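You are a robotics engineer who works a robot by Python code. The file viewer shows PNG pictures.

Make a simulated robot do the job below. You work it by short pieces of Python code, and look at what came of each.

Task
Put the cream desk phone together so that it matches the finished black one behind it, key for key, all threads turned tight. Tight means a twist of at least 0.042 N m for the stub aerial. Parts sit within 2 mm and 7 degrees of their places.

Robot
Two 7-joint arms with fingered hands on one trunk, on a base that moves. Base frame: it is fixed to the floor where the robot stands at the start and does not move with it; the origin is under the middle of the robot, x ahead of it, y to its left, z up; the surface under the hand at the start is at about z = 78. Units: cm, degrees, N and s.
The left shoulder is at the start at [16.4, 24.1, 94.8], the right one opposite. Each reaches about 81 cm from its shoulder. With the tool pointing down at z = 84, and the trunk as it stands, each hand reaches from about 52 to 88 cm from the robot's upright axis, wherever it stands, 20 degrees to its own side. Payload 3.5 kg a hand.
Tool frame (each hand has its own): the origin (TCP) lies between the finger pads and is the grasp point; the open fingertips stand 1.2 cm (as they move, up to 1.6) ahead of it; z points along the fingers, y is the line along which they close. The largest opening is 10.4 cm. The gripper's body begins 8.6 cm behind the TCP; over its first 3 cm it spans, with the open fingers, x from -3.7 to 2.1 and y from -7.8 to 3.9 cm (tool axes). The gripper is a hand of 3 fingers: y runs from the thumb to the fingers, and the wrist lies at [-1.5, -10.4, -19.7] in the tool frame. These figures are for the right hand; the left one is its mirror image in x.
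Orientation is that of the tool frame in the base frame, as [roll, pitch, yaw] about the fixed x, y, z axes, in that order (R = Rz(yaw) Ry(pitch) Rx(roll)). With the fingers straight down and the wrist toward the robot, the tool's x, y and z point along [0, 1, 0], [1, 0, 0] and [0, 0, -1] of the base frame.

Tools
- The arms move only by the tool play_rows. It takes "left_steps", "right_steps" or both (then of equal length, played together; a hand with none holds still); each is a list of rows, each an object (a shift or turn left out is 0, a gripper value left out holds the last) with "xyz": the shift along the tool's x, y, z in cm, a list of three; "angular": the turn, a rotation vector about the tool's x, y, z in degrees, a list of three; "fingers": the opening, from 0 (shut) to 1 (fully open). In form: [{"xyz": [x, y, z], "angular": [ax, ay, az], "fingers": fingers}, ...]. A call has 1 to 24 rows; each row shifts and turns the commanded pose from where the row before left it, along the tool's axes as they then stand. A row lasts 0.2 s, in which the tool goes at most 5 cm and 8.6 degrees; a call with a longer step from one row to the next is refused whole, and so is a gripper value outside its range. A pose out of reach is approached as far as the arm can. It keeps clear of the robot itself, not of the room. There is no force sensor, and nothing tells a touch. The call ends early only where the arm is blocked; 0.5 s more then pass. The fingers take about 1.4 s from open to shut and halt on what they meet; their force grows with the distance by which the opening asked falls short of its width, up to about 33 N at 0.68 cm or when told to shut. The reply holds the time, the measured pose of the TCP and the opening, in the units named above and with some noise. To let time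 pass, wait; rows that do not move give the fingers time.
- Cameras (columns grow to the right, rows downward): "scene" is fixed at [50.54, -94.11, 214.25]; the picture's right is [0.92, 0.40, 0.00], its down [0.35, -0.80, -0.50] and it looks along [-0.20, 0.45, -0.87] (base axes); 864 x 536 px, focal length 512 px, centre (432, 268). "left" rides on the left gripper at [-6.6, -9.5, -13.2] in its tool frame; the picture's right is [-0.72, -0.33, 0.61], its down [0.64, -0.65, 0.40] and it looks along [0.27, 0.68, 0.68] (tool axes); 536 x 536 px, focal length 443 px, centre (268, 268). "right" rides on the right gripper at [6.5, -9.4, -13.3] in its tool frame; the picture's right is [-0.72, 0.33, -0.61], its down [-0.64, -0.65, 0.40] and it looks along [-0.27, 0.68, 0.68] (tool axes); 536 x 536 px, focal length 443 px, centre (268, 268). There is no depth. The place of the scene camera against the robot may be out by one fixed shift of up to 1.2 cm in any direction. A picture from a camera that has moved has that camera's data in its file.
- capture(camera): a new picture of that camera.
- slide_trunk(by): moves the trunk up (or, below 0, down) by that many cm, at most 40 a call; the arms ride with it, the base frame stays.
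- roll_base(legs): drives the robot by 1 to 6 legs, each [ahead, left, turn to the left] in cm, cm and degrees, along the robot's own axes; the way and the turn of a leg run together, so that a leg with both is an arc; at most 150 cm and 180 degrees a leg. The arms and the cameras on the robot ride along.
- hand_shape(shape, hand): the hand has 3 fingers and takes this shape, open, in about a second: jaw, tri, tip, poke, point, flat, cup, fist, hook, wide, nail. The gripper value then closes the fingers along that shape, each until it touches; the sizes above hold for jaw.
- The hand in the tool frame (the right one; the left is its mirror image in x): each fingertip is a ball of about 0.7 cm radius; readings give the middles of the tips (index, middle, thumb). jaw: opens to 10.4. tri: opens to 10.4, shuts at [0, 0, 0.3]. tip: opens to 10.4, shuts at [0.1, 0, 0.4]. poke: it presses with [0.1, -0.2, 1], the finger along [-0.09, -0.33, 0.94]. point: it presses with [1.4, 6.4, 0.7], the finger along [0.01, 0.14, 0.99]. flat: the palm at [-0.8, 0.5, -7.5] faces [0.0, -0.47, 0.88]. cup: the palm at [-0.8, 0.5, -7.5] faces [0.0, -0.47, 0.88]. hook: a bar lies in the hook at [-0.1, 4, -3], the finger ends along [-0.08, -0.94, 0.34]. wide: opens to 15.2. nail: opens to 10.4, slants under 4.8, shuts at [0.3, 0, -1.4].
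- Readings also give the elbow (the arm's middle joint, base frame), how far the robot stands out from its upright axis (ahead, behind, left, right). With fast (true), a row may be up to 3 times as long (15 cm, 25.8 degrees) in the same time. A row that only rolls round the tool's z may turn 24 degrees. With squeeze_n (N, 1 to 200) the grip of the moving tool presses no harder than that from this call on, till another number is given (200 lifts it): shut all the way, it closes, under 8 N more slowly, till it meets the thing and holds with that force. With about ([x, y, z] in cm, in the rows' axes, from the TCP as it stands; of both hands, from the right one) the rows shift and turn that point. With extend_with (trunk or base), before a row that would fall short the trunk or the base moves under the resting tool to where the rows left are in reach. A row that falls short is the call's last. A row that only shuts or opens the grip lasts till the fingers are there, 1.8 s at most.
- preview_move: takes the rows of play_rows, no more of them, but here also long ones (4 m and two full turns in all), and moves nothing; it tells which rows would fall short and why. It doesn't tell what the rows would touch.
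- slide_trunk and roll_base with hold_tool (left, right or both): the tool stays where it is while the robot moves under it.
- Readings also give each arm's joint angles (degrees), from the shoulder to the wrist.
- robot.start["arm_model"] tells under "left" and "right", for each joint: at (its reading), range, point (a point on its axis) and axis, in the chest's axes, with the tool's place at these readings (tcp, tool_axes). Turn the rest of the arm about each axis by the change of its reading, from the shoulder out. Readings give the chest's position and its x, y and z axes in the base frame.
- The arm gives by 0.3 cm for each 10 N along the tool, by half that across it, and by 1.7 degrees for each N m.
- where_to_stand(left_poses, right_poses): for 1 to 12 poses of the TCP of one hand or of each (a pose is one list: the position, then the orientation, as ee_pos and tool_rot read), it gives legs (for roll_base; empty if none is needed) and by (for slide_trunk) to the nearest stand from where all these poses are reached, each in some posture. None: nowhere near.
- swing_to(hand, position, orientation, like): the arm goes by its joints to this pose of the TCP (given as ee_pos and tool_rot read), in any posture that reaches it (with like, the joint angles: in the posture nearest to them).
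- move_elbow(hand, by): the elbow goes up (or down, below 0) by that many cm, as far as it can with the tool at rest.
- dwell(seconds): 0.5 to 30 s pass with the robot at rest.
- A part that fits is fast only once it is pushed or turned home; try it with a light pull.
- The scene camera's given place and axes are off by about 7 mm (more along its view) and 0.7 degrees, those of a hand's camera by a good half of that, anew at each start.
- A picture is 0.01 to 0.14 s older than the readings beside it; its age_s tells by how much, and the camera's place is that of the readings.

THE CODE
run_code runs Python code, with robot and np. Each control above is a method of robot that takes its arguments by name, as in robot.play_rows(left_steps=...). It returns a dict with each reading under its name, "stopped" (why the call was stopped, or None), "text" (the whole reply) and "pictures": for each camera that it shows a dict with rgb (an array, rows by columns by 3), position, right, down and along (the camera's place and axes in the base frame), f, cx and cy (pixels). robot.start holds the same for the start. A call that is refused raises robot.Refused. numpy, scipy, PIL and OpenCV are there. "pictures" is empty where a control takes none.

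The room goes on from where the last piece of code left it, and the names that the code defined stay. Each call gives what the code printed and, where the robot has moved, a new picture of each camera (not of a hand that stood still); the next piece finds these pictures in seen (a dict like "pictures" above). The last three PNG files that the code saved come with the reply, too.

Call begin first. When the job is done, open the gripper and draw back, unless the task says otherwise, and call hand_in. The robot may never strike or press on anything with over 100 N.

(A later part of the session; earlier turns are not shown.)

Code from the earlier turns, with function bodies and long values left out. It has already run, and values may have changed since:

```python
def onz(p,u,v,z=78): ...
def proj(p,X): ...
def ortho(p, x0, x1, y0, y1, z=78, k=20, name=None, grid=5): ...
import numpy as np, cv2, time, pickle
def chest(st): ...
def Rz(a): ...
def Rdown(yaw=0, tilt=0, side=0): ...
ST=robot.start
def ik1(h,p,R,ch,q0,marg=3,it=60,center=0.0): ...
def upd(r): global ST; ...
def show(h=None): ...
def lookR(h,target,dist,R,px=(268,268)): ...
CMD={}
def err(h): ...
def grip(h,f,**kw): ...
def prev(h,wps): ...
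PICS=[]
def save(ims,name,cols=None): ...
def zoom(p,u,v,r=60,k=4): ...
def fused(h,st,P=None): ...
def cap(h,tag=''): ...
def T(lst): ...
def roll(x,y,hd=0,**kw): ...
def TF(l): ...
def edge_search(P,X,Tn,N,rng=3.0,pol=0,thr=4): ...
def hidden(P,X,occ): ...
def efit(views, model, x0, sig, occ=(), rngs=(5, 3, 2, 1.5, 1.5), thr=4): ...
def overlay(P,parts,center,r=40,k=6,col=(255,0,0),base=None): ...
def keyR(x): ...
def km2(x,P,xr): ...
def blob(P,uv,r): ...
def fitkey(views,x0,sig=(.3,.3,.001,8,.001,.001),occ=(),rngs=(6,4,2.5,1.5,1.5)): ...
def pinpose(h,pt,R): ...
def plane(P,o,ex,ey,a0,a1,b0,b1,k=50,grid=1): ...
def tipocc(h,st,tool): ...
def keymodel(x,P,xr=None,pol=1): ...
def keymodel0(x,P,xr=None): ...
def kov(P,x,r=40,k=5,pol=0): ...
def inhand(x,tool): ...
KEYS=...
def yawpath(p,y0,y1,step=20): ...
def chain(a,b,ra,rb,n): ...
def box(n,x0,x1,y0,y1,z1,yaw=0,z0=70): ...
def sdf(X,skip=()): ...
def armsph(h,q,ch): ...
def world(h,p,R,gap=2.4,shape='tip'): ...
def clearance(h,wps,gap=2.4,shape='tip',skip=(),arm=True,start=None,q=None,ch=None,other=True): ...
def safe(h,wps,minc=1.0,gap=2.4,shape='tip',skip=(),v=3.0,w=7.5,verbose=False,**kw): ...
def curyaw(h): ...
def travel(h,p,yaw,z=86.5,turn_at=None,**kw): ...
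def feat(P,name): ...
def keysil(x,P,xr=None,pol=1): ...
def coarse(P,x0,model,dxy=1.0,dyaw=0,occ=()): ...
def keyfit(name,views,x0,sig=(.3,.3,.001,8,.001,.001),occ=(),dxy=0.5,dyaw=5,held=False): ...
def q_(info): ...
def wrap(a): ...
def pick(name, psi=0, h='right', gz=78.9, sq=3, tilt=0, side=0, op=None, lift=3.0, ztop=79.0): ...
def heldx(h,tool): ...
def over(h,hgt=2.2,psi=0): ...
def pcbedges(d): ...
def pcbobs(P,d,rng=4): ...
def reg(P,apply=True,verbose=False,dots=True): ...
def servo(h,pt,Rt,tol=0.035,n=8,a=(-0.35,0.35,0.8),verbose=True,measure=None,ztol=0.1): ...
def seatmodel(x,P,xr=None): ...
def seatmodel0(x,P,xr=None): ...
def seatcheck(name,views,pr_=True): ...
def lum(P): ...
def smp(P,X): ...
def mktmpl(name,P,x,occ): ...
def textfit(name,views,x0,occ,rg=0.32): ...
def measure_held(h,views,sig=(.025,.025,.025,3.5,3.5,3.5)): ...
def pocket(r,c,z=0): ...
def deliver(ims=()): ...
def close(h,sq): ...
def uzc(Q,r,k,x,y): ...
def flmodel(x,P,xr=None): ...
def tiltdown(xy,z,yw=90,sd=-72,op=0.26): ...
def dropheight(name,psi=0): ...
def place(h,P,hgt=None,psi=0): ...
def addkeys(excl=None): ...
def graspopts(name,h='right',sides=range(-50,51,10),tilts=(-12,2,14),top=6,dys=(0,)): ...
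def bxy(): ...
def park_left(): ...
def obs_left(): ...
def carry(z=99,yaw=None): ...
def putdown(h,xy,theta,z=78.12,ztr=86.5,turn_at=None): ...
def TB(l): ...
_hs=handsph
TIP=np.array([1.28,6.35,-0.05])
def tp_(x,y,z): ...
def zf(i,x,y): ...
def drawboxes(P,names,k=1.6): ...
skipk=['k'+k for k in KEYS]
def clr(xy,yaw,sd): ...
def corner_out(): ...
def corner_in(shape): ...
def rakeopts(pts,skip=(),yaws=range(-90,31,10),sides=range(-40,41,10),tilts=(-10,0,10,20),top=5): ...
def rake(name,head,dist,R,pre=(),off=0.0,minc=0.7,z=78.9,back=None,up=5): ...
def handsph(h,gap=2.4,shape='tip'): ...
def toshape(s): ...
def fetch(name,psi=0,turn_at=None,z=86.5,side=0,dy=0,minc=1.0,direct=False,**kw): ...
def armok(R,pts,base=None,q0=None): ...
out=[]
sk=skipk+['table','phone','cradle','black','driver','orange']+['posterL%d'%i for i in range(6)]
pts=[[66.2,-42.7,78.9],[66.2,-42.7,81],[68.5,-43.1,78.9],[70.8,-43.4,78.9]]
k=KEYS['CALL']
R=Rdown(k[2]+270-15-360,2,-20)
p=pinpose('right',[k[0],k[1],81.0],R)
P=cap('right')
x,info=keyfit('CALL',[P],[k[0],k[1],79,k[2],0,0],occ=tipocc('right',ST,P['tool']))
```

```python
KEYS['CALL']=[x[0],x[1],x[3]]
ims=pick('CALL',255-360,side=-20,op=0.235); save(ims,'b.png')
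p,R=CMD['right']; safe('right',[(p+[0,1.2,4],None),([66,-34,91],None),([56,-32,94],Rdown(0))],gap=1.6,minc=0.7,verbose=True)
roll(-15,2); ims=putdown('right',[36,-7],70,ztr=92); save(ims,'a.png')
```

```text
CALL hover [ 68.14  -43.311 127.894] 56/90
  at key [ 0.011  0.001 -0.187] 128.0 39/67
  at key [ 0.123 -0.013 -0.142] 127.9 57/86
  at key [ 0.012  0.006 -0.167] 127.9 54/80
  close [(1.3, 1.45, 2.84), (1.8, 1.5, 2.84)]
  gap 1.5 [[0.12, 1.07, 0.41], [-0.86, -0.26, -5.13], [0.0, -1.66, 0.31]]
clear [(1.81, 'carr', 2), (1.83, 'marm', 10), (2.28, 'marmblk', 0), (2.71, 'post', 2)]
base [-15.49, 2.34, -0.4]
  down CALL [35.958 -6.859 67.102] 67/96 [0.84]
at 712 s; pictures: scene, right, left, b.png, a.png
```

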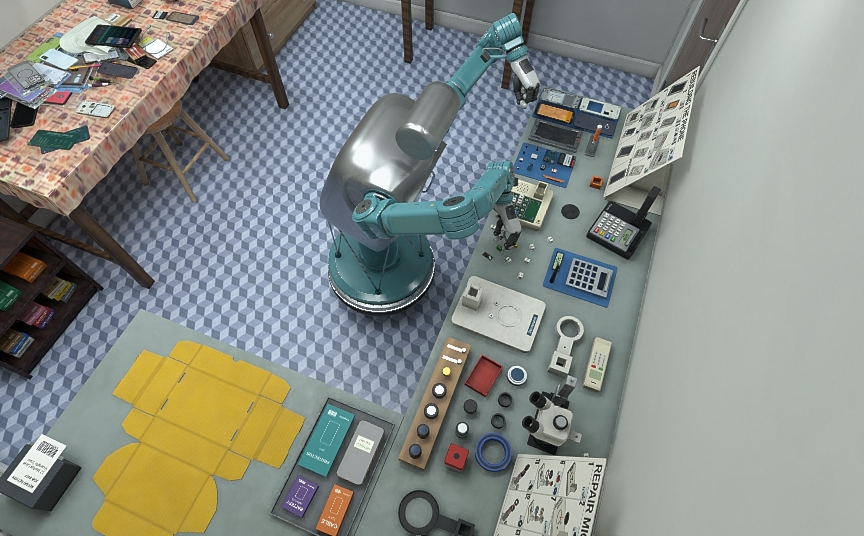

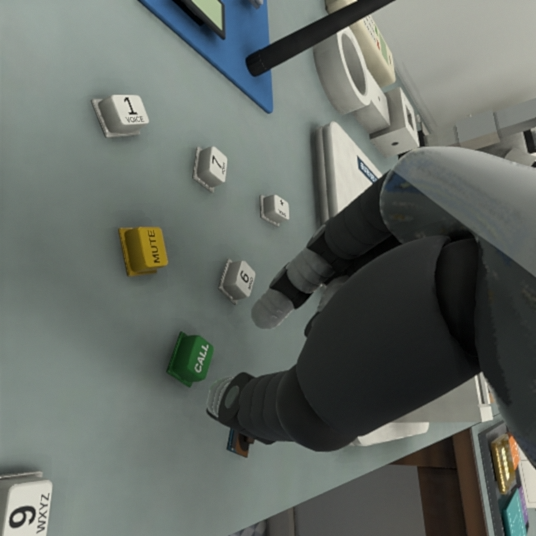

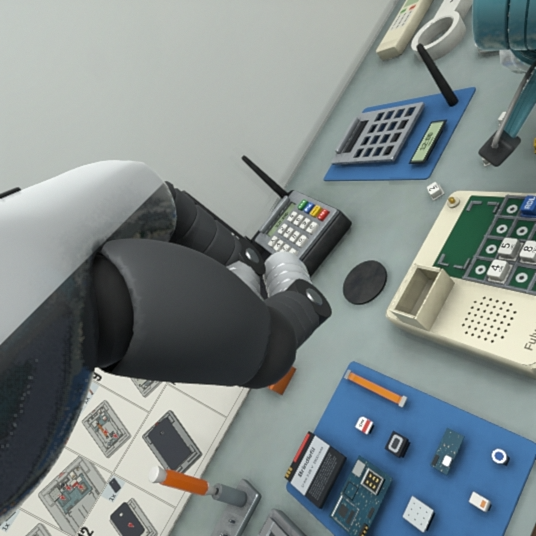

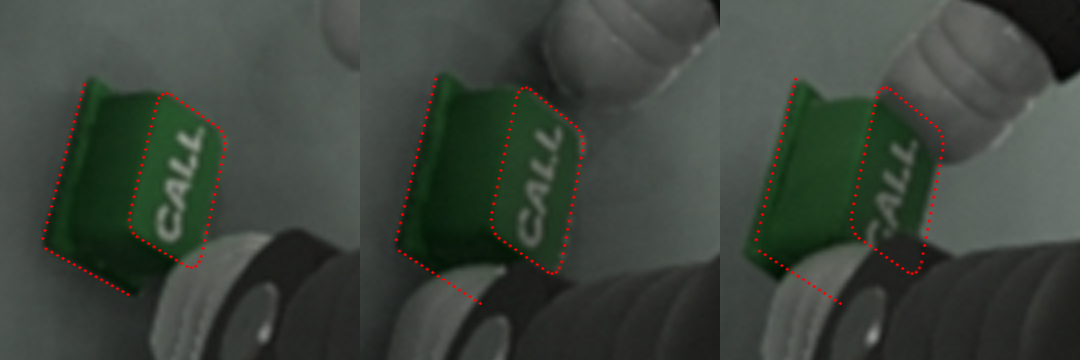

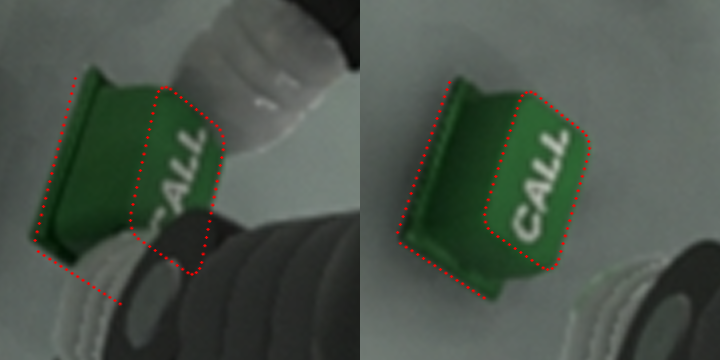

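```python
safe('right',[(CMD['right'][0]+[0,0,12],None)]); carry(z=94,yaw=-20); upd(robot.hand_shape(shape='point',hand='right')); roll(0,-15)
GV=[]
for p,o in(([74,-40,86],(-70,20,0)),([76,-43,87],(-70,0,0)),([75,-42,84.5],(-55,30,0))):
    R=Rdown(*o)
    try:
        safe('right',([([68,-30,92],Rdown(-50))] if not GV else [])+[(p,R)],shape='point',minc=1.2,verbose=True); GV.append(cap('right','gap'));print(GV[-1]['id'],proj(GV[-1],[73,-56,86]))
    except RuntimeError as e: print(p,str(e)[:200])
save([drawboxes(p,['post','mtab','mhead'],1.3) for p in GV],'a.png')
```

```text
base [-0.27, -14.49, -0.5]
clear [(3.75, 'wall', 14), (5.69, 'carr', 27), (6.22, 'post', 27), (7.21, 'handset', 33)]
252 [341.388 270.6  ]
clear [(0.54, 'wall', 14), (5.38, 'post', 4), (5.74, 'carr', 27), (6.87, 'mhead', 4)]
[76, -43, 87] too close [(0.54, 'wall', 14), (5.38, 'post', 4), (5.74, 'carr', 27), (6.87, 'mhead', 4)]
clear [(2.36, 'wall', 17), (5.41, 'post', 4), (5.57, 'carr', 27), (5.73, 'handset', 33)]
253 [376.072 338.916]
at 723 s; pictures: scene, right, left, a.png
```

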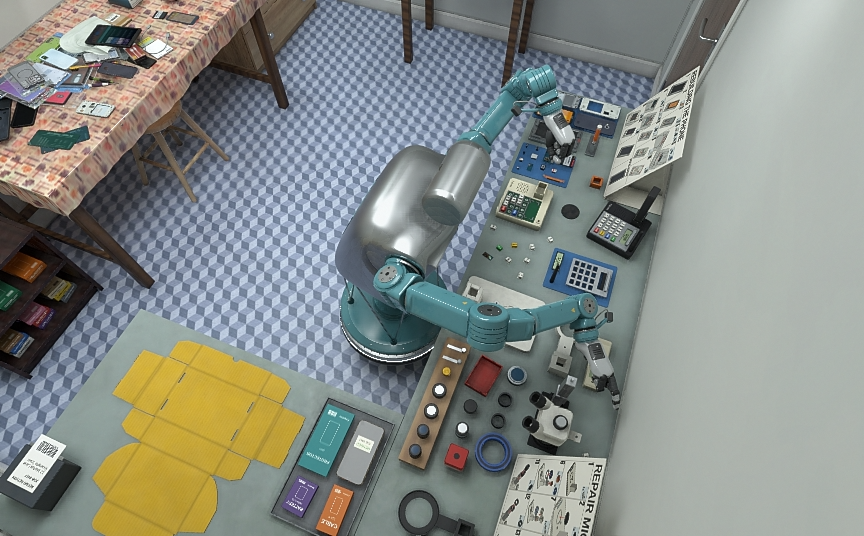

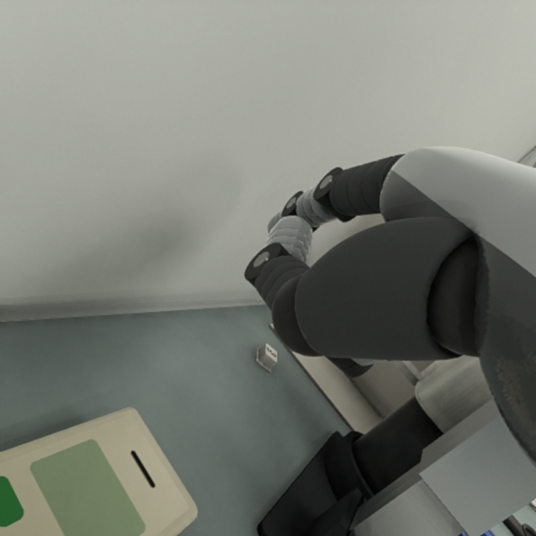

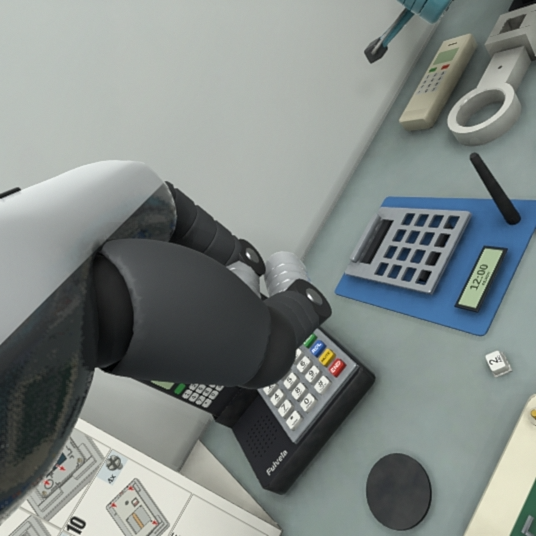

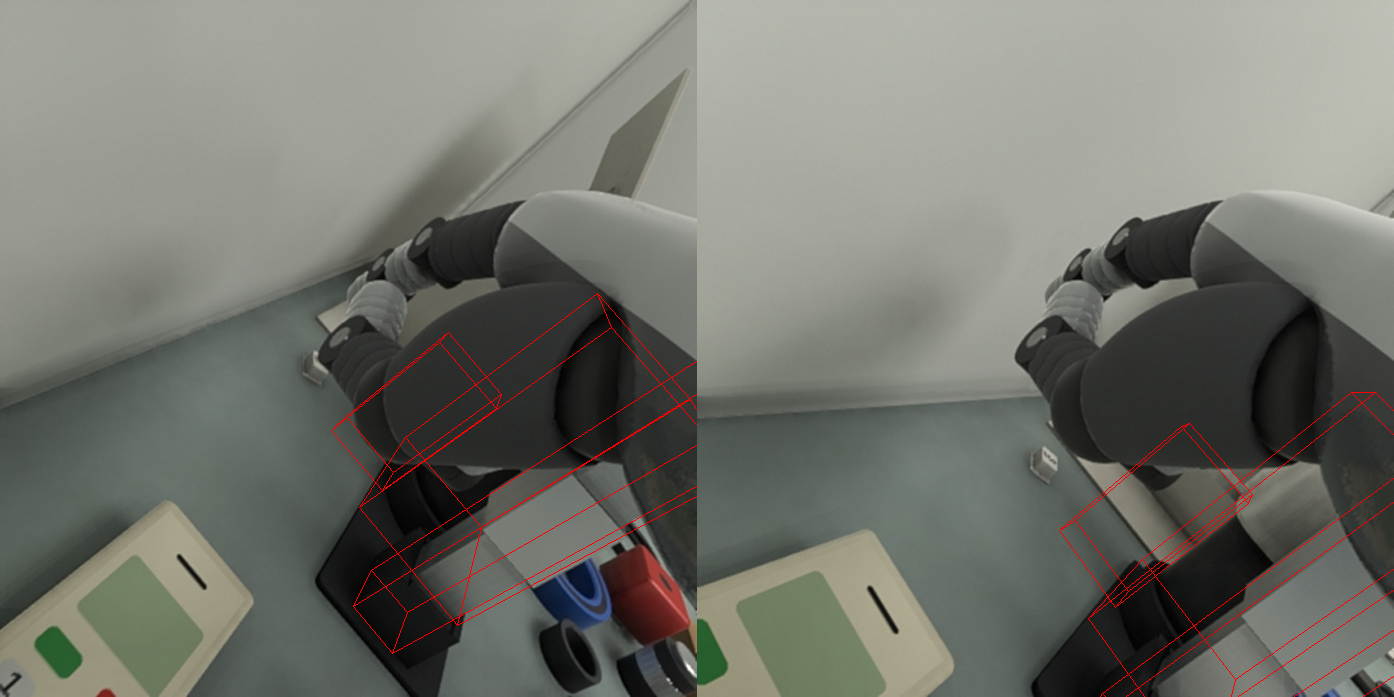

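```python
box('mtab',69,73.6,-57.4,-54.9,86.5,z0=85.0)
x,info=keyfit('3',[GV[-1]],[*KEYS['3'][:2],79,KEYS['3'][2],0,0],dyaw=5); print(x,q_(info))
pts=[[77.3,-59.7,78.9],[77.3,-59.7,80.3],[77.3,-57,80.3],[77.0,-55,80.3],[76.7,-55,78.9],[76.2,-50,78.9]]
for o in rakeopts(pts,yaws=range(-95,-49,5),sides=range(-30,21,5),tilts=(15,20,25,30,35,40,45,50),top=12): print(o,[armok(Rdown(*o[2:]),pts,b) for b in([0,-15],[2,-8],[2,-22])])
```

```text
[  77.214  -57.517   79.    -148.184   -0.       0.   ] 76/99
(-0.09, 'handset', -65, 15, -25) [(1.9, 'post'), (2.2, 'post'), (-0.1, 'post')]
(-0.09, 'mtab', -55, 15, -30) [(1.1, 'post'), (1.6, 'post'), (-0.6, 'post')]
(-0.09, 'handset', -60, 15, -30) [(2.0, 'post'), (2.3, 'post'), (0.1, 'post')]
(-0.18, 'mtab', -60, 15, -25) [(0.9, 'post'), (1.4, 'post'), (-0.9, 'post')]
(-0.28, 'mtab', -65, 15, -20) [(0.7, 'post'), (1.2, 'post'), (-1.0, 'post')]
(-0.39, 'mtab', -70, 15, -15) [(0.6, 'post'), (1.1, 'post'), (-1.2, 'post')]
(-0.47, 'mtab', -75, 20, -10) [(1.5, 'post'), (2.0, 'post'), (-0.2, 'post')]
(-0.41, 'mtab', -95, 15, 20) [(0.9, 'post'), (1.5, 'post'), (-0.9, 'post')]
(-0.45, 'mtab', -50, 15, -30) [(0.8, 'post'), (1.4, 'post'), (-0.8, 'post')]
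(-0.51, 'mtab', -75, 15, -10) [(0.6, 'post'), (1.0, 'post'), (-1.2, 'post')]
(-0.5, 'handset', -85, 20, 5) [(1.2, 'post'), (1.7, 'post'), (-0.5, 'post')]
(-0.55, 'mtab', -80, 20, 0) [(1.1, 'post'), (1.6, 'post'), (-0.7, 'post')]
at 723 s; pictures: none, as the robot has not moved
```

```python
safe('right',[([72,-36,88],Rdown(-60,15)),([60,-25,95],Rdown(-20))],shape='point'); safe('right',[([54,-18,97],Rdown(0))],shape='point')
p,R=lookR('left',[55,-18,101],32,Rdown(-88,45),(400,230)); print(p); safe('left',[(p,R)],verbose=True)
ims=[]
for shp,f_ in(('flat',1),('flat',0.6),('cup',1),('cup',0.6)):
    if ST['right_shape']!=shp: upd(robot.hand_shape(shape=shp,hand='right'))
    grip('right',f_); upd(robot.dwell(seconds=0.5)); print(shp,f_,ST['right_fingertips']); A=cap('left'); tp,tR=fused('right',ST)
    ims.append(plane(A,tp+tR[:,0]*0.8,tR[:,1],tR[:,2],-9,13,-16,3,22,grid=2))
print(tR.T@(A['position']-tp)); save(ims,'a.png')
```

```text
[ 60.872  -2.037 102.367]
clear [(7.0, 'cradle', 41), (7.71, 'posterL5', 34), (7.86, 'posterL4', 34), (8.35, 'phone', 40)]
flat 1 [[1.22, 9.54, -2.38], [-1.03, 10.65, -2.02], [4.15, 5.71, -4.74]]
flat 0.6 [[1.22, 9.54, -2.38], [-1.12, 10.33, -1.65], [4.02, 5.68, -4.7]]
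cup 1 [[1.87, 9.59, -2.49], [-0.99, 10.68, -2.03], [5.25, 4.05, -3.47]]
cup 0.6 [[1.82, 9.63, -2.39], [-0.99, 10.28, -1.47], [5.02, 4.32, -3.63]]
[32.237 -0.037 -7.967]
at 746 s; pictures: scene, right, left, a.png
```

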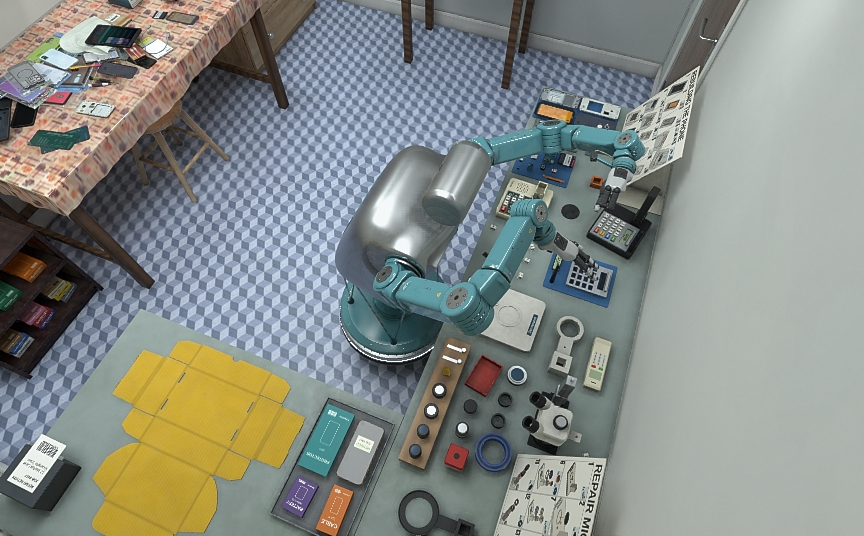

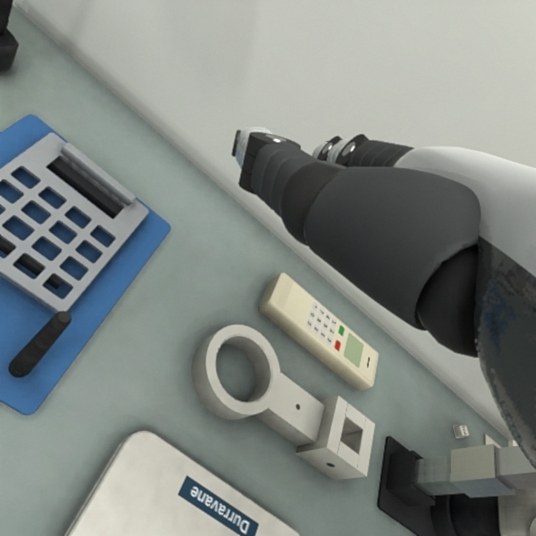

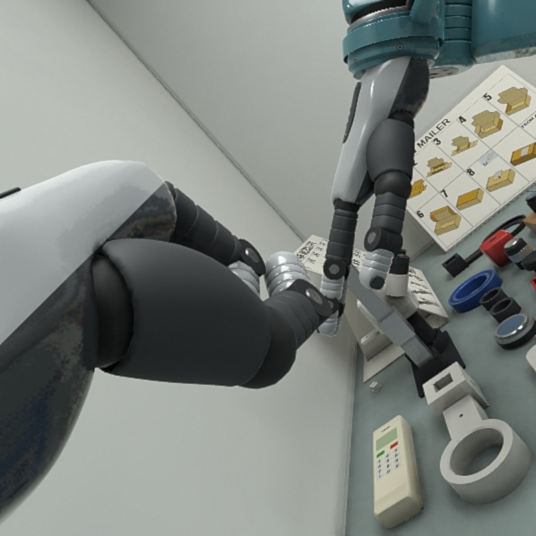

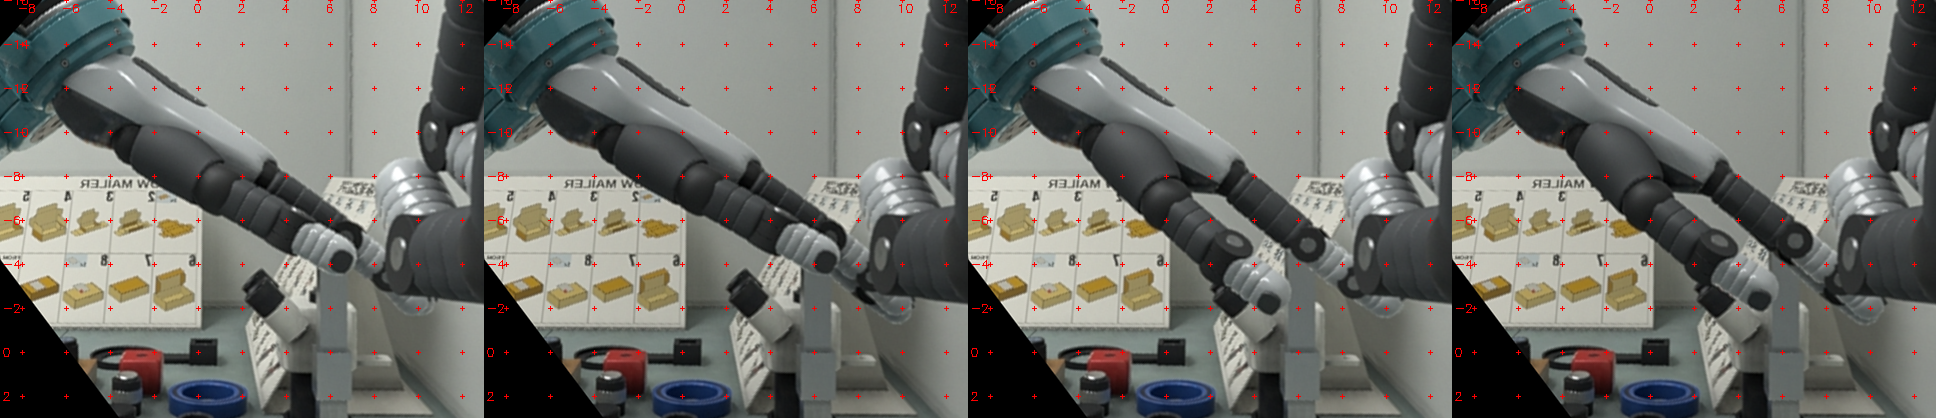

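```python
_hp=handsph
def handsph(h,gap=2.4,shape='tip'):
    if shape!='flat': return _hp(h,gap,shape)
    S=_hs('right',1.1,'tip')[25:]
    S=np.vstack([chain([-1.03,10.65,-2.02],[-1.3,3.4,-7.6],.72,1.1,8),chain([1.22,9.54,-2.38],[.8,3.2,-7.6],.72,1.1,7),chain([4.15,5.7,-4.74],[3.6,3.7,-5.7],.85,1.1,3),chain([3.6,3.7,-5.7],[2.7,.8,-7.6],1.1,1.35,3),chain([2.2,-.5,-8.4],[1,-3.5,-10.3],1.9,2.1,3),S])
    if h=='left': S[:,0]*=-1
    return S
_gs=handsph('right',1,'flat'); TIP=np.array([-1.03,10.65,-2.02])
def rakeopts(pts,yaws,sides,tilts,top=5):
    out=[]
    for y in yaws:
        for sd in sides:
            for tl in tilts:
                R=Rdown(y,tl,sd);X=np.vstack([np.c_[np.array(p)-R@TIP+_gs[:,:3]@R.T,_gs[:,3]] for p in pts])
                d=sdf(X,skipk+['phone','cradle','black','driver','orange']+['posterL%d'%i for i in range(6)]); d['table']=d['table'][np.tile(_gs[:,2]<-2.2,len(pts))]+1.5
                b=min((float(v.min()),n) for n,v in d.items()); out.append((round(b[0],2),b[1],y,tl,sd))
    out.sort(key=lambda a:-(min(a[0],1.8)-abs(a[4])*0.005+a[3]*-0.02));return out[:top]
safe('left',[(bxy()+[44,26,104],Rdown(-30,10))])
upd(robot.hand_shape(shape='flat',hand='right'))
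pts=[[77.5,-59.9,78.9],[77.5,-59.9,80.6],[77.3,-55,80.6],[77.0,-55,78.9],[76.2,-50,78.9]]
for o in rakeopts(pts,yaws=range(-95,-49,5),sides=range(-30,31,5),tilts=(-30,-25,-20,-15,-10),top=10): print(o,[armok(Rdown(*o[2:]),pts,b) for b in([0,-15],[2,-8],[2,-22])])
```

```text
(1.55, 'mtab', -50, -30, -20) [None, None, None]
(1.38, 'mtab', -55, -30, -10) [None, None, (-0.9, 'post')]
(1.38, 'mtab', -50, -30, -15) [None, None, (-1.1, 'post')]
(1.2, 'mtab', -50, -30, -10) [None, None, (-0.7, 'post')]
(1.15, 'mtab', -55, -30, -5) [None, None, (-0.5, 'post')]
(1.34, 'mtab', -50, -25, -30) [None, None, None]
(1.14, 'wall', -55, -30, -15) [None, None, None]
(1.15, 'wall', -50, -30, -25) [None, None, None]
(1.0, 'mtab', -60, -30, 0) [None, None, (-0.3, 'post')]
(1.2, 'mtab', -55, -25, -20) [None, None, (-2.3, 'post')]
at 752 s; pictures: scene, right, left
```

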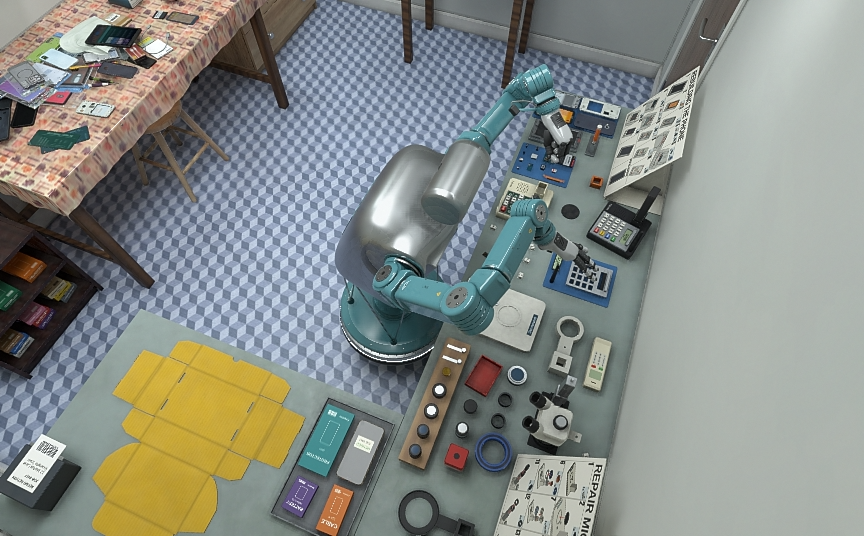

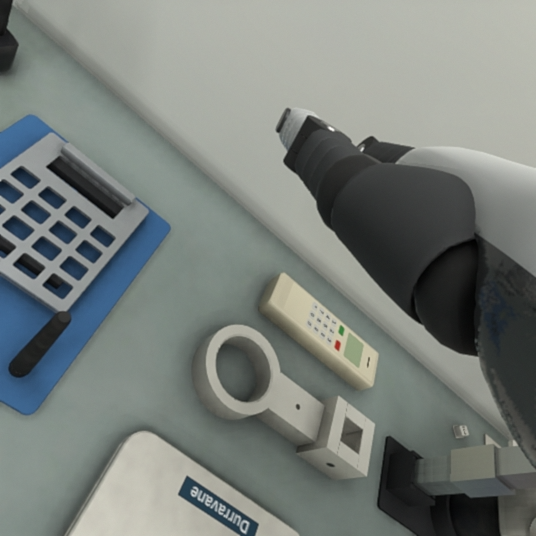

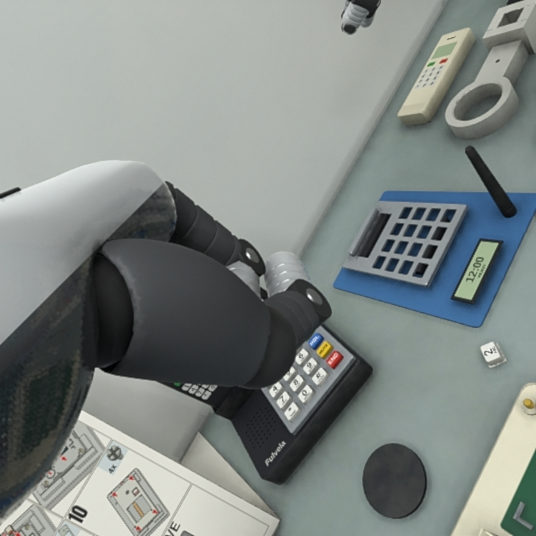

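```python
def chest_at(b):
    c,C=chest(ST); hd=ST['robot x, y, heading'][2]; Rr=Rz(b[2]-hd); return np.r_[b[:2],0]+Rr@(c-bxy()),Rr@C
def armok2(R,pts,b):
    ch=chest_at(b); q=np.array(ST['right_joint angles']); best=(9,''); st=0
    for p in pts:
        e,q=ik1('right',np.array(p)-R@TIP,R,ch,q,marg=2,it=60)
        if e>0.1: return None
        d=sdf(armsph('right',q,ch)); best=min(best,min((round(float(v.min()),1),n) for n,v in d.items())); st=st or q.round(0).tolist()
    return best,st
cand=rakeopts(pts,yaws=range(-90,-44,5),sides=range(-35,21,5),tilts=(-20,-15,-10,-5,0,5),top=2000)
cand=[c for c in cand if c[0]>0.9]; print(len(cand)); res=[]
for c in cand[:90]:
    for b in([0,-15,0],[0,-8,0],[-2,-15,20],[-2,-22,20]):
        a=armok2(Rdown(*c[2:]),pts[:2]+pts[-1:],b)
        if a: res.append((min(c[0],a[0][0]*0.6),c,b,a))
res.sort(key=lambda r:-(min(r[0],1.6)-r[1][3]*0.02))
for r_ in res[:10]: print(r_[1:])
```

```text
8
((0.93, 'handset', -65, 0, -15), [0, -8, 0], ((1.7, 'post'), [125.0, 24.0, -119.0, 41.0, 76.0, -88.0, 76.0]))
((0.98, 'mtab', -65, 0, -10), [0, -8, 0], ((1.0, 'post'), [127.0, 29.0, -118.0, 50.0, 75.0, -86.0, 82.0]))
((0.96, 'mtab', -60, -10, -20), [0, -8, 0], ((0.6, 'post'), [123.0, 19.0, -116.0, 24.0, 82.0, -91.0, 54.0]))
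((0.93, 'handset', -65, 0, -15), [0, -15, 0], ((0.4, 'post'), [126.0, 18.0, -119.0, 44.0, 78.0, -92.0, 83.0]))
((0.98, 'mtab', -65, 0, -10), [0, -15, 0], ((-0.3, 'post'), [127.0, 23.0, -118.0, 52.0, 77.0, -90.0, 90.0]))
((0.93, 'handset', -65, 0, -15), [-2, -15, 20], ((-0.5, 'post'), [137.0, 57.0, -125.0, 69.0, 71.0, -95.0, 88.0]))
((0.96, 'mtab', -60, -10, -20), [0, -15, 0], ((-1.2, 'post'), [125.0, 16.0, -117.0, 33.0, 84.0, -95.0, 64.0]))
((0.98, 'mtab', -65, 0, -10), [-2, -15, 20], ((-0.9, 'post'), [138.0, 61.0, -125.0, 74.0, 69.0, -93.0, 92.0]))
((1.15, 'wall', -60, -10, -25), [-2, -15, 20], ((-1.3, 'post'), [135.0, 53.0, -123.0, 57.0, 77.0, -99.0, 68.0]))
((1.28, 'wall', -55, -20, -30), [-2, -15, 20], ((-2.2, 'post'), [134.0, 51.0, -120.0, 45.0, 81.0, -102.0, 48.0]))
at 752 s; pictures: none, as the robot has not moved
```

```python
KEYS['3']=[77.2,-57.52,-148.5]; addkeys()
roll(0.5,-7)
R=Rdown(-66,-3,-13); TM=np.array([-1.03,10.65,-2.02]);TI=np.array([1.22,9.54,-2.38]);TIP=(TM+TI)/2
print(R@(TM-TIP),R@(TI-TIP))
f=lambda x,y,z: np.array([x,y,z])-R@TIP
for xy in([77.7,-59.6],[77.9,-60.0],[78.0,-60.4]):
    X=world('right',f(*xy,79.0),R,1,'flat'); d=sdf(X); print(xy,sorted((round(float(v.min()),2),n,int(v.argmin())) for n,v in d.items())[:6])
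w=[(f(72,-38,92),R),(f(76,-50,84),R),(f(77,-55,81.2),R),(f(77.9,-60,81),R),(f(77.9,-60,79.0),R),(f(76,-49,79.0),R),(f(76.3,-50,81),R)]
print(clearance('right',w,shape='flat',skip=('table','k3')),prev('right',w)[:300])
safe('right',w[:2],shape='flat',verbose=True); show('right')
P=cap('right')
```

```text
base [0.48, -7.23, -0.8]
[-0.811 -0.972  0.049] [ 0.811  0.972 -0.049]
[77.7, -59.6] [(0.01, 'k3', 8), (0.23, 'table', 8), (0.53, 'mtab', 24), (1.51, 'posterR0', 0), (1.51, 'posterR1', 0), (1.51, 'posterR2', 0)]
[77.9, -60.0] [(0.11, 'k3', 9), (0.21, 'mtab', 24), (0.23, 'table', 8), (1.11, 'posterR0', 0), (1.11, 'posterR1', 0), (1.11, 'posterR2', 0)]
[78.0, -60.4] [(-0.1, 'mtab', 24), (0.23, 'table', 8), (0.26, 'k3', 9), (0.71, 'posterR0', 0), (0.71, 'posterR1', 0), (0.71, 'posterR2', 0)]
[(0.21, 'mtab', 24), (0.27, 'post', 46), (1.11, 'posterR0', 0), (1.11, 'posterR1', 0)] every row is in reach
right fingertips at the last pose, as now bent (base frame): [[77.2, -49.2, 81.1], [75.2, -50.8, 80.6], [78.6, -44.3, 82.8]]
clear [(2.92, 'wall', 34), (3.62, 'mtab', 0), (4.32, 'post', 24), (4.39, 'carr', 24)]
right [71.23, -41.04, 82.56] [-176.9, 12.9, 24.9] gap 0.01 q [135.4, 22.3, -120.4, 55.9, 84.8, -96.6, 86.9] elb [43.77, -41.12, 104.31]
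at 757 s; pictures: scene, right, left
```

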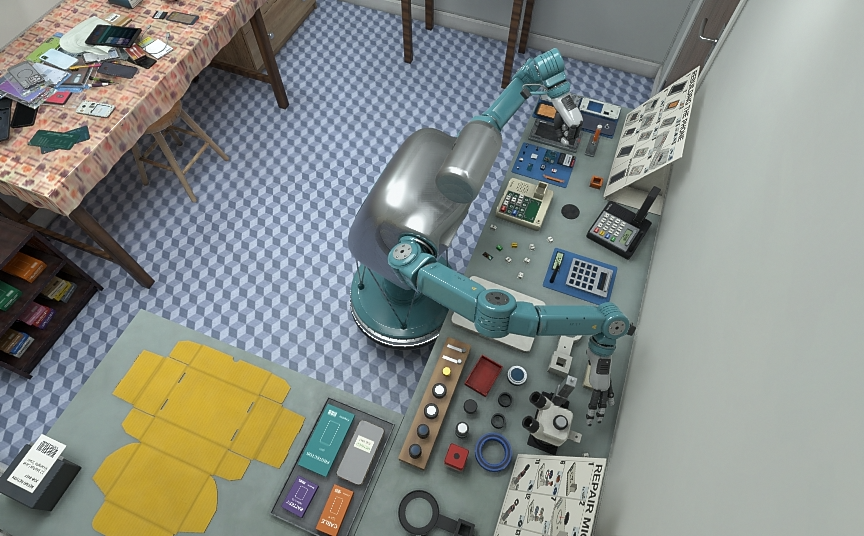

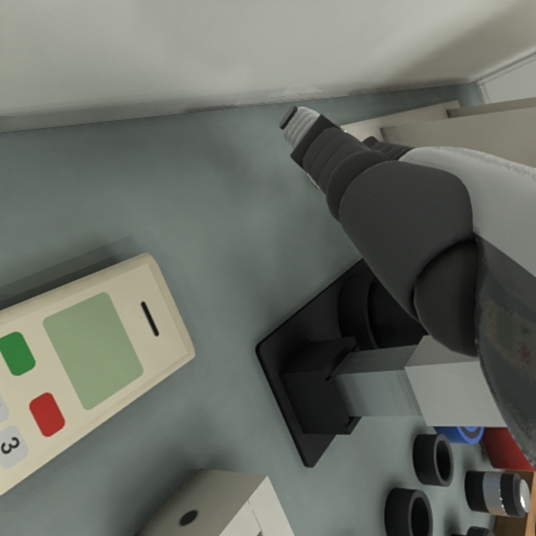

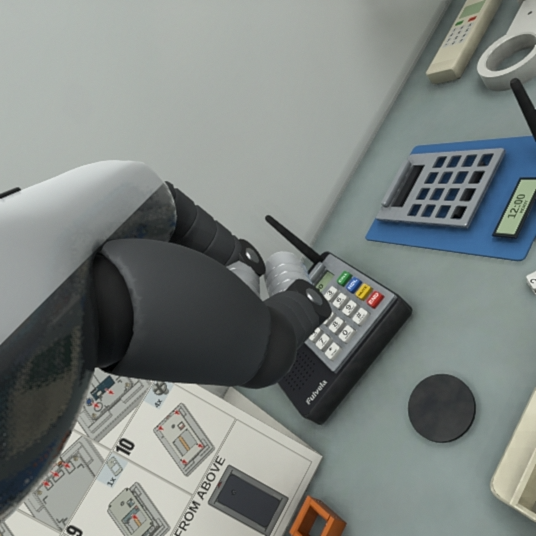

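```python
upd(robot.move_elbow(hand='right',by=5)); show('right'); print(err('right'))
TIP=TM; d=R@(np.array([-1.3,3.4,-7.6])-TM); hd=np.degrees(np.arctan2(d[1],d[0])); print(d,hd)
k=np.array(KEYS['3'][:2]); u=Rz(hd)[:2,0]; M0=k-u*2.9; print(M0)
X=world('right',f(*M0,79.0),R,1,'flat'); print(sorted((round(float(v.min()),2),n,int(v.argmin())) for n,v in sdf(X).items())[:6])
w=[(f(*(k+u*3.5),81.3),R),(f(*M0,80.7),R),(f(*M0,79.0),R),(f(76.2,-49,79.0),R),(f(76.4,-50,81),R)]
print(clearance('right',w,shape='flat',skip=('table','k3')),prev('right',w)[:100],ST['right_fingertips'])
```

```text
right [71.12, -41.03, 82.72] [-177.0, 12.9, 24.8] gap 0.01 q [142.5, 14.5, -145.1, 54.9, 106.3, -84.5, 85.6] elb [43.21, -37.96, 107.6]
(array([-0.198, -0.102,  0.311]), array([-0.035, -0.106,  0.125]))
[-1.921  6.755  5.87 ] 105.87832825162803
[ 77.993 -60.309]
[(0.18, 'table', 8), (0.45, 'wall', 34), (0.48, 'k3', 1), (1.23, 'mtab', 24), (1.77, 'posterR0', 0), (1.77, 'posterR1', 0)]
[(0.45, 'wall', 34), (1.23, 'mtab', 24), (1.55, 'handset', 17), (1.76, 'post', 46)] every row is in reach
right fingertips at the last pose, as now bent (base frame): [[78.1, -48.2, 81 [[1.21, 9.53, -2.48], [-1.1, 10.38, -1.52], [4.1, 5.67, -4.66]]
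at 759 s; pictures: scene
```

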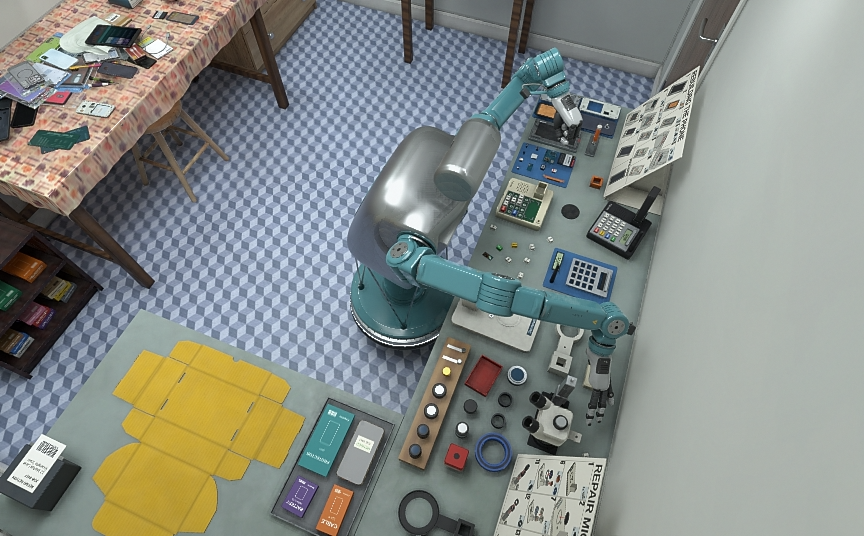

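```python
TIP=np.array([-1.1,10.36,-1.55]); R=Rdown(-64.5,-3,-13); bias=fused('right',ST)[0]-CMD['right'][0]; print(bias)
f=lambda x,y,z: np.array([x,y,z])-R@TIP-bias
d=R@(np.array([-1.3,3.4,-7.6])-TIP); hd=np.degrees(np.arctan2(d[1],d[0])); u=Rz(hd)[:2,0]; M0=k-u*2.6; print(hd,M0)
w=[(f(*(k+u*3.5),81.0),R,1.5),(f(*M0,80.3),R,1.0),(f(*M0,78.92),R,0.5)]
safe('right',w,shape='flat',skip=('table','k3'),minc=0.6,verbose=True); print(err('right'),fused('right',ST)[0]+R@TIP)
P=cap('right')
M1=M0+Rz(103)[:2,0]*11.5; print(M1)
safe('right',[(f(*M1,78.92),R,0.45),(f(*(M1-u*0.6),79.6),R,0.5),(f(*(M1-u*0.6),82),R,1.2),(f(74.5,-42,87),R,2)],shape='flat',skip=('table','k3'),minc=0.6,verbose=True)
sc=robot.capture(camera='scene')['pictures']['scene']; save(zoom(sc,590,415,40,6),'a.png')
```

```text
[-0.234 -0.074  0.352]
105.5389962877759 [ 77.897 -60.025]
clear [(0.26, 'wall', 15), (1.41, 'mtab', 24), (1.72, 'post', 46), (1.92, 'posterR0', 0)]
Traceback (most recent call last):
  File "code97", line 6, in <module>
    safe('right',w,shape='flat',skip=('table','k3'),minc=0.6,verbose=True); print(err('right'),fused('right',ST)[0]+R@TIP)
    ~~~~^^^^^^^^^^^^^^^^^^^^^^^^^^^^^^^^^^^^^^^^^^^^^^^^^^^^^^^^^^^^^^^^^^
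RuntimeError: too close [(0.26, 'wall', 15), (1.41, 'mtab', 24), (1.72, 'post', 46), (1.92, 'posterR0', 0)]
at 759 s; pictures: none, as the robot has not moved
```

```python
R=Rdown(-63,-3,-12); d=R@(np.array([-1.3,3.4,-7.6])-TIP); hd=np.degrees(np.arctan2(d[1],d[0])); u=Rz(hd)[:2,0]; M0=k-u*2.6+[-0.3,0]; print(hd,M0)
w=[(f(*(k+u*3.5),81.0),R,1.5),(f(*M0,80.3),R,1.0),(f(*M0,78.92),R,0.5)]
safe('right',w,shape='flat',skip=('table','k3'),minc=0.6,verbose=True); print(err('right'),fused('right',ST)[0]+R@TIP)
P=cap('right')
M1=M0+Rz(103)[:2,0]*11.5; print(M1)
safe('right',[(f(*M1,78.92),R,0.45),(f(*(M1-u*0.6),79.6),R,0.5),(f(*(M1-u*0.6),82),R,1.2),(f(74.5,-42,87),R,2)],shape='flat',skip=('table','k3'),minc=0.6,verbose=True)
sc=robot.capture(camera='scene')['pictures']['scene']; save(zoom(sc,590,415,40,6),'a.png')
```

```text
107.90917864014455 [ 77.7   -59.994]
clear [(0.66, 'wall', 15), (1.06, 'mtab', 24), (1.19, 'post', 47), (1.96, 'posterR0', 0)]
(array([-0.037, -0.032,  0.102]), array([ 0.021,  0.03 , -0.244])) [ 77.966 -59.922  78.64 ]
[ 75.113 -48.789]
clear [(0.78, 'handset', 17), (0.93, 'wall', 15), (1.66, 'post', 46), (2.03, 'mtab', 6)]
at 770 s; pictures: scene, right, a.png
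```

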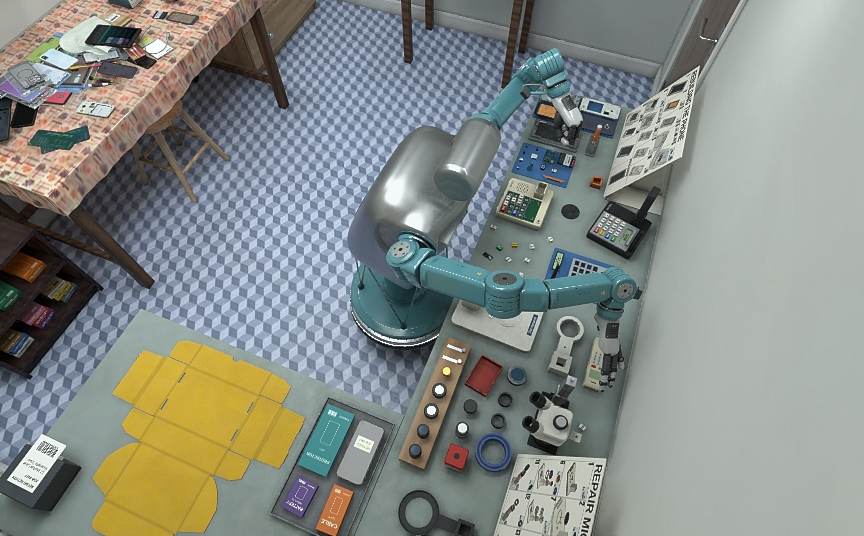

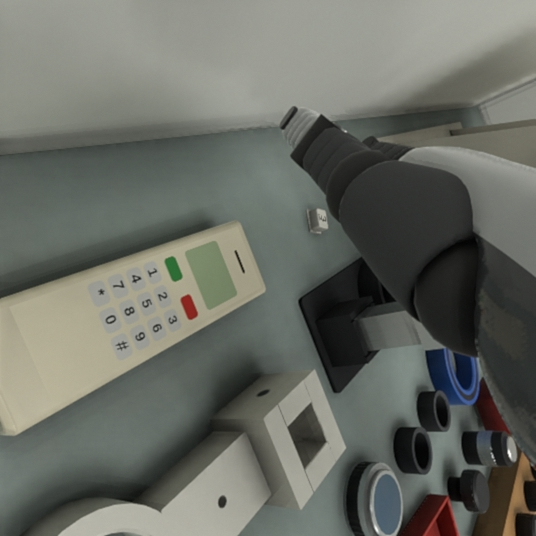

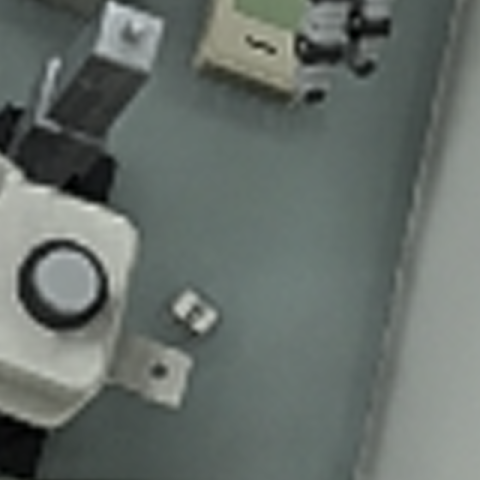

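```python
P=cap('right'); X=onz(P,319,218,79); x,info=keyfit('3',[P],[X[0],X[1],79,-120,0,0],dxy=0.4,dyaw=45); print(x,q_(info)); save([kov(P,x,30,6),ortho(P,x[0]-2,x[0]+2,x[1]-2,x[1]+2,79,90,grid=1)],'a.png')
KEYS['3']=[x[0],x[1],x[3]]; k=x[:2].copy(); addkeys(); bias=P['tool'][0]-CMD['right'][0]; print(bias)
print(graspopts('3',sides=range(-35,11,5),tilts=(2,),dys=(-15,0,15),top=4)); _gs=handsph('right',1,'flat')
pts=[[k[0]-0.1,k[1]-2.3,z] for z in(78.9,80.6)]+[[k[0]+0.3,k[1]+3.5,78.9]]
for o in rakeopts(pts,yaws=range(-100,-49,5),sides=range(-25,21,5),tilts=(-20,-15,-10,-5,0),top=6): print(o,armok2(Rdown(*o[2:]),pts,ST['robot x, y, heading']))
```

```text
[  74.27   -51.035   79.    -108.843   -0.       0.   ] 78/99
[-0.025 -0.071  0.129]
[(1.96, 'mfoot', 90, -34, -30, 2), (1.7, 'wall', 90, -34, -35, 2), (1.61, 'mfoot', 90, -19, -35, 2), (1.48, 'post', 90, -34, -25, 2)]
(2.08, 'post', -65, -20, -10) ((1.8, 'post'), [130.0, 28.0, -115.0, 45.0, 93.0, -93.0, 73.0])
(1.76, 'handset', -60, -20, -15) ((2.1, 'post'), [130.0, 27.0, -116.0, 45.0, 93.0, -95.0, 66.0])
(2.07, 'wall', -70, -15, -5) ((2.6, 'post'), [131.0, 30.0, -116.0, 53.0, 90.0, -90.0, 87.0])
(2.0, 'handset', -65, -15, -10) ((2.7, 'post'), [131.0, 29.0, -117.0, 53.0, 90.0, -91.0, 79.0])
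(1.6, 'wall', -70, -20, -5) ((1.7, 'post'), [130.0, 29.0, -114.0, 46.0, 93.0, -91.0, 81.0])
(1.58, 'wall', -65, -20, -15) ((2.4, 'post'), [128.0, 23.0, -116.0, 36.0, 93.0, -96.0, 66.0])
at 770 s; pictures: a.png
```

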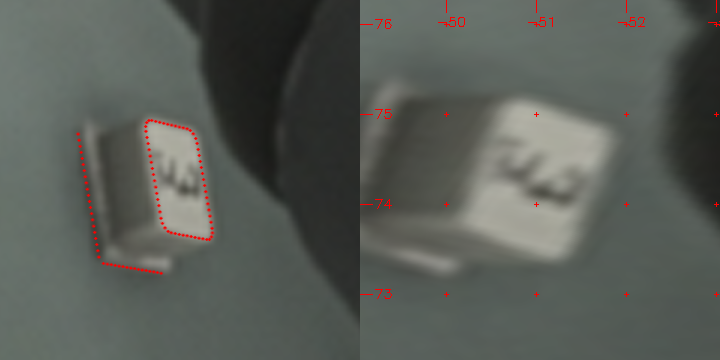

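```python
safe('right',[([66,-28,92],Rdown(-40))],shape='flat',verbose=True); upd(robot.hand_shape(shape='tip',hand='right')); grip('right',0.26)
ims=fetch('3',90,z=86,side=-30,dy=-13,direct=True,minc=1.0,op=0.26); save(ims,'b.png')
```

```text
clear [(3.81, 'wall', 15), (6.71, 'handset', 8), (7.51, 'carr', 0), (8.35, 'mblock', 38)]
clear [(2.11, 'wall', 29), (2.42, 'table', 0), (2.45, 'post', 33), (2.77, 'mhead', 0)]
  at grasp [(2.05, 'mfoot', 1), (2.21, 'wall', 29), (2.45, 'post', 33)]
3 hover [  74.347  -50.822 -110.352] 57/98
  at key [-0.034 -0.124 -0.136] -111.8 62/84
  at key [-0.042  0.016 -0.09 ] -111.0 63/95
  close [(1.5, 1.38, 2.92), (2.0, 1.48, 2.85), (2.5, 1.48, 2.85)]
  gap 1.49 [[0.13, 1.3, 0.43], [-0.88, -0.41, -5.2], [-0.15, -1.58, 0.26]]
at 783 s; pictures: scene, right, b.png
```

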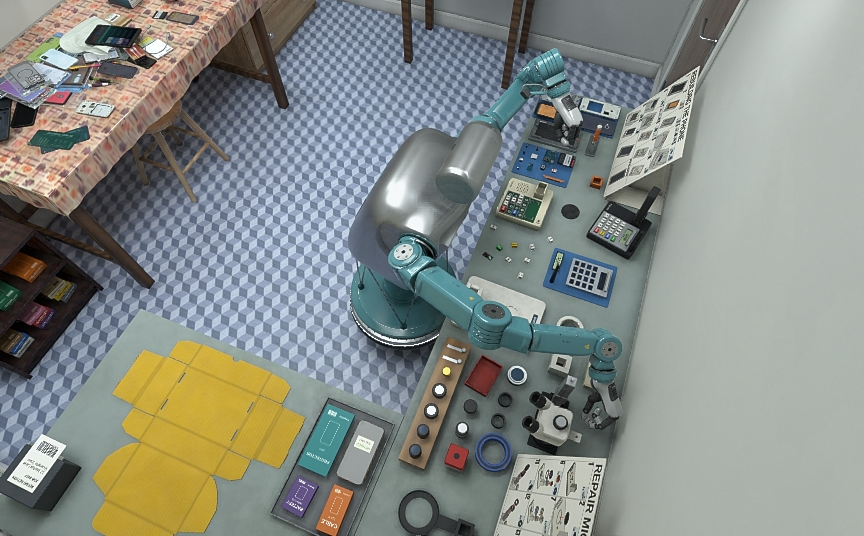

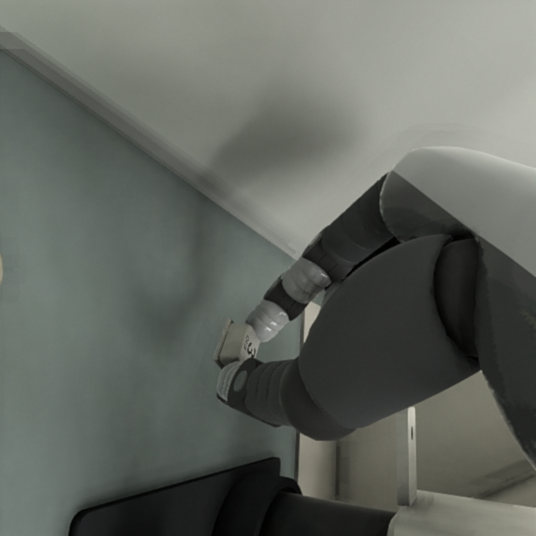

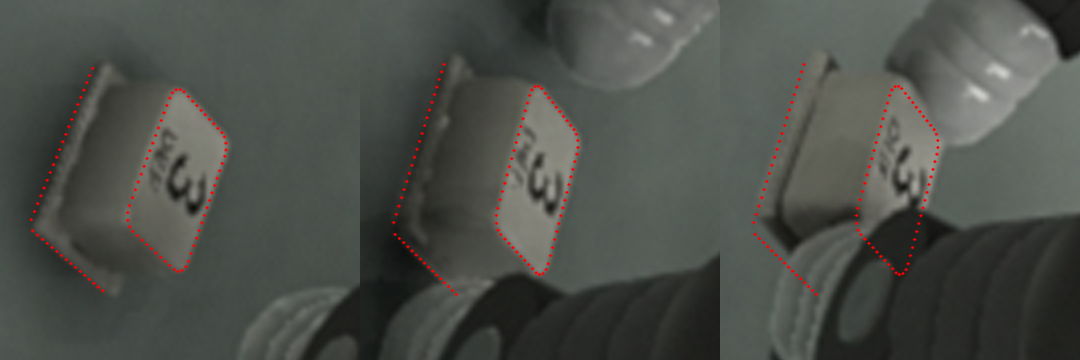

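```python
p,R=CMD['right']; safe('right',[(p+[-0.3,3,3],None),([71,-37,89],None),([58,-24,94],Rdown(-10))],gap=1.6,minc=1.0,verbose=True)
roll(-13,12); ims=putdown('right',[50.5,8.5],10,ztr=92); save(ims,'a.png')
safe('right',[(CMD['right'][0]+[0,0,10],None)]); carry(z=94,yaw=0); roll(-21,12); obs_left()
A=cap('left');reg(A,verbose=True); show()
```

```text
clear [(1.46, 'wall', 29), (3.58, 'table', 0), (4.16, 'carr', 2), (4.56, 'post', 47)]
base [-12.76, 11.71, -1.1]
  down 3 [50.606  8.582  6.288] 73/96 [0.44]
base [-21.1, 11.68, 0.2]
reg left (45, 7, 34, [0.02, -0.05, -0.04], 0.32)
left [41.97, 22.06, 88.52] [165.0, 0.0, 5.1] gap 0.01 q [108.7, 36.1, -61.9, 80.2, 115.7, -74.3, -41.4] elb [20.85, 51.77, 94.03]
right [34.56, -7.2, 93.89] [-179.7, -0.2, 91.1] gap 2.65 q [149.6, 50.8, -93.4, 118.5, 87.7, -86.1, 67.2] elb [12.94, -33.7, 107.42]
at 809 s; pictures: scene, right, left, a.png
```

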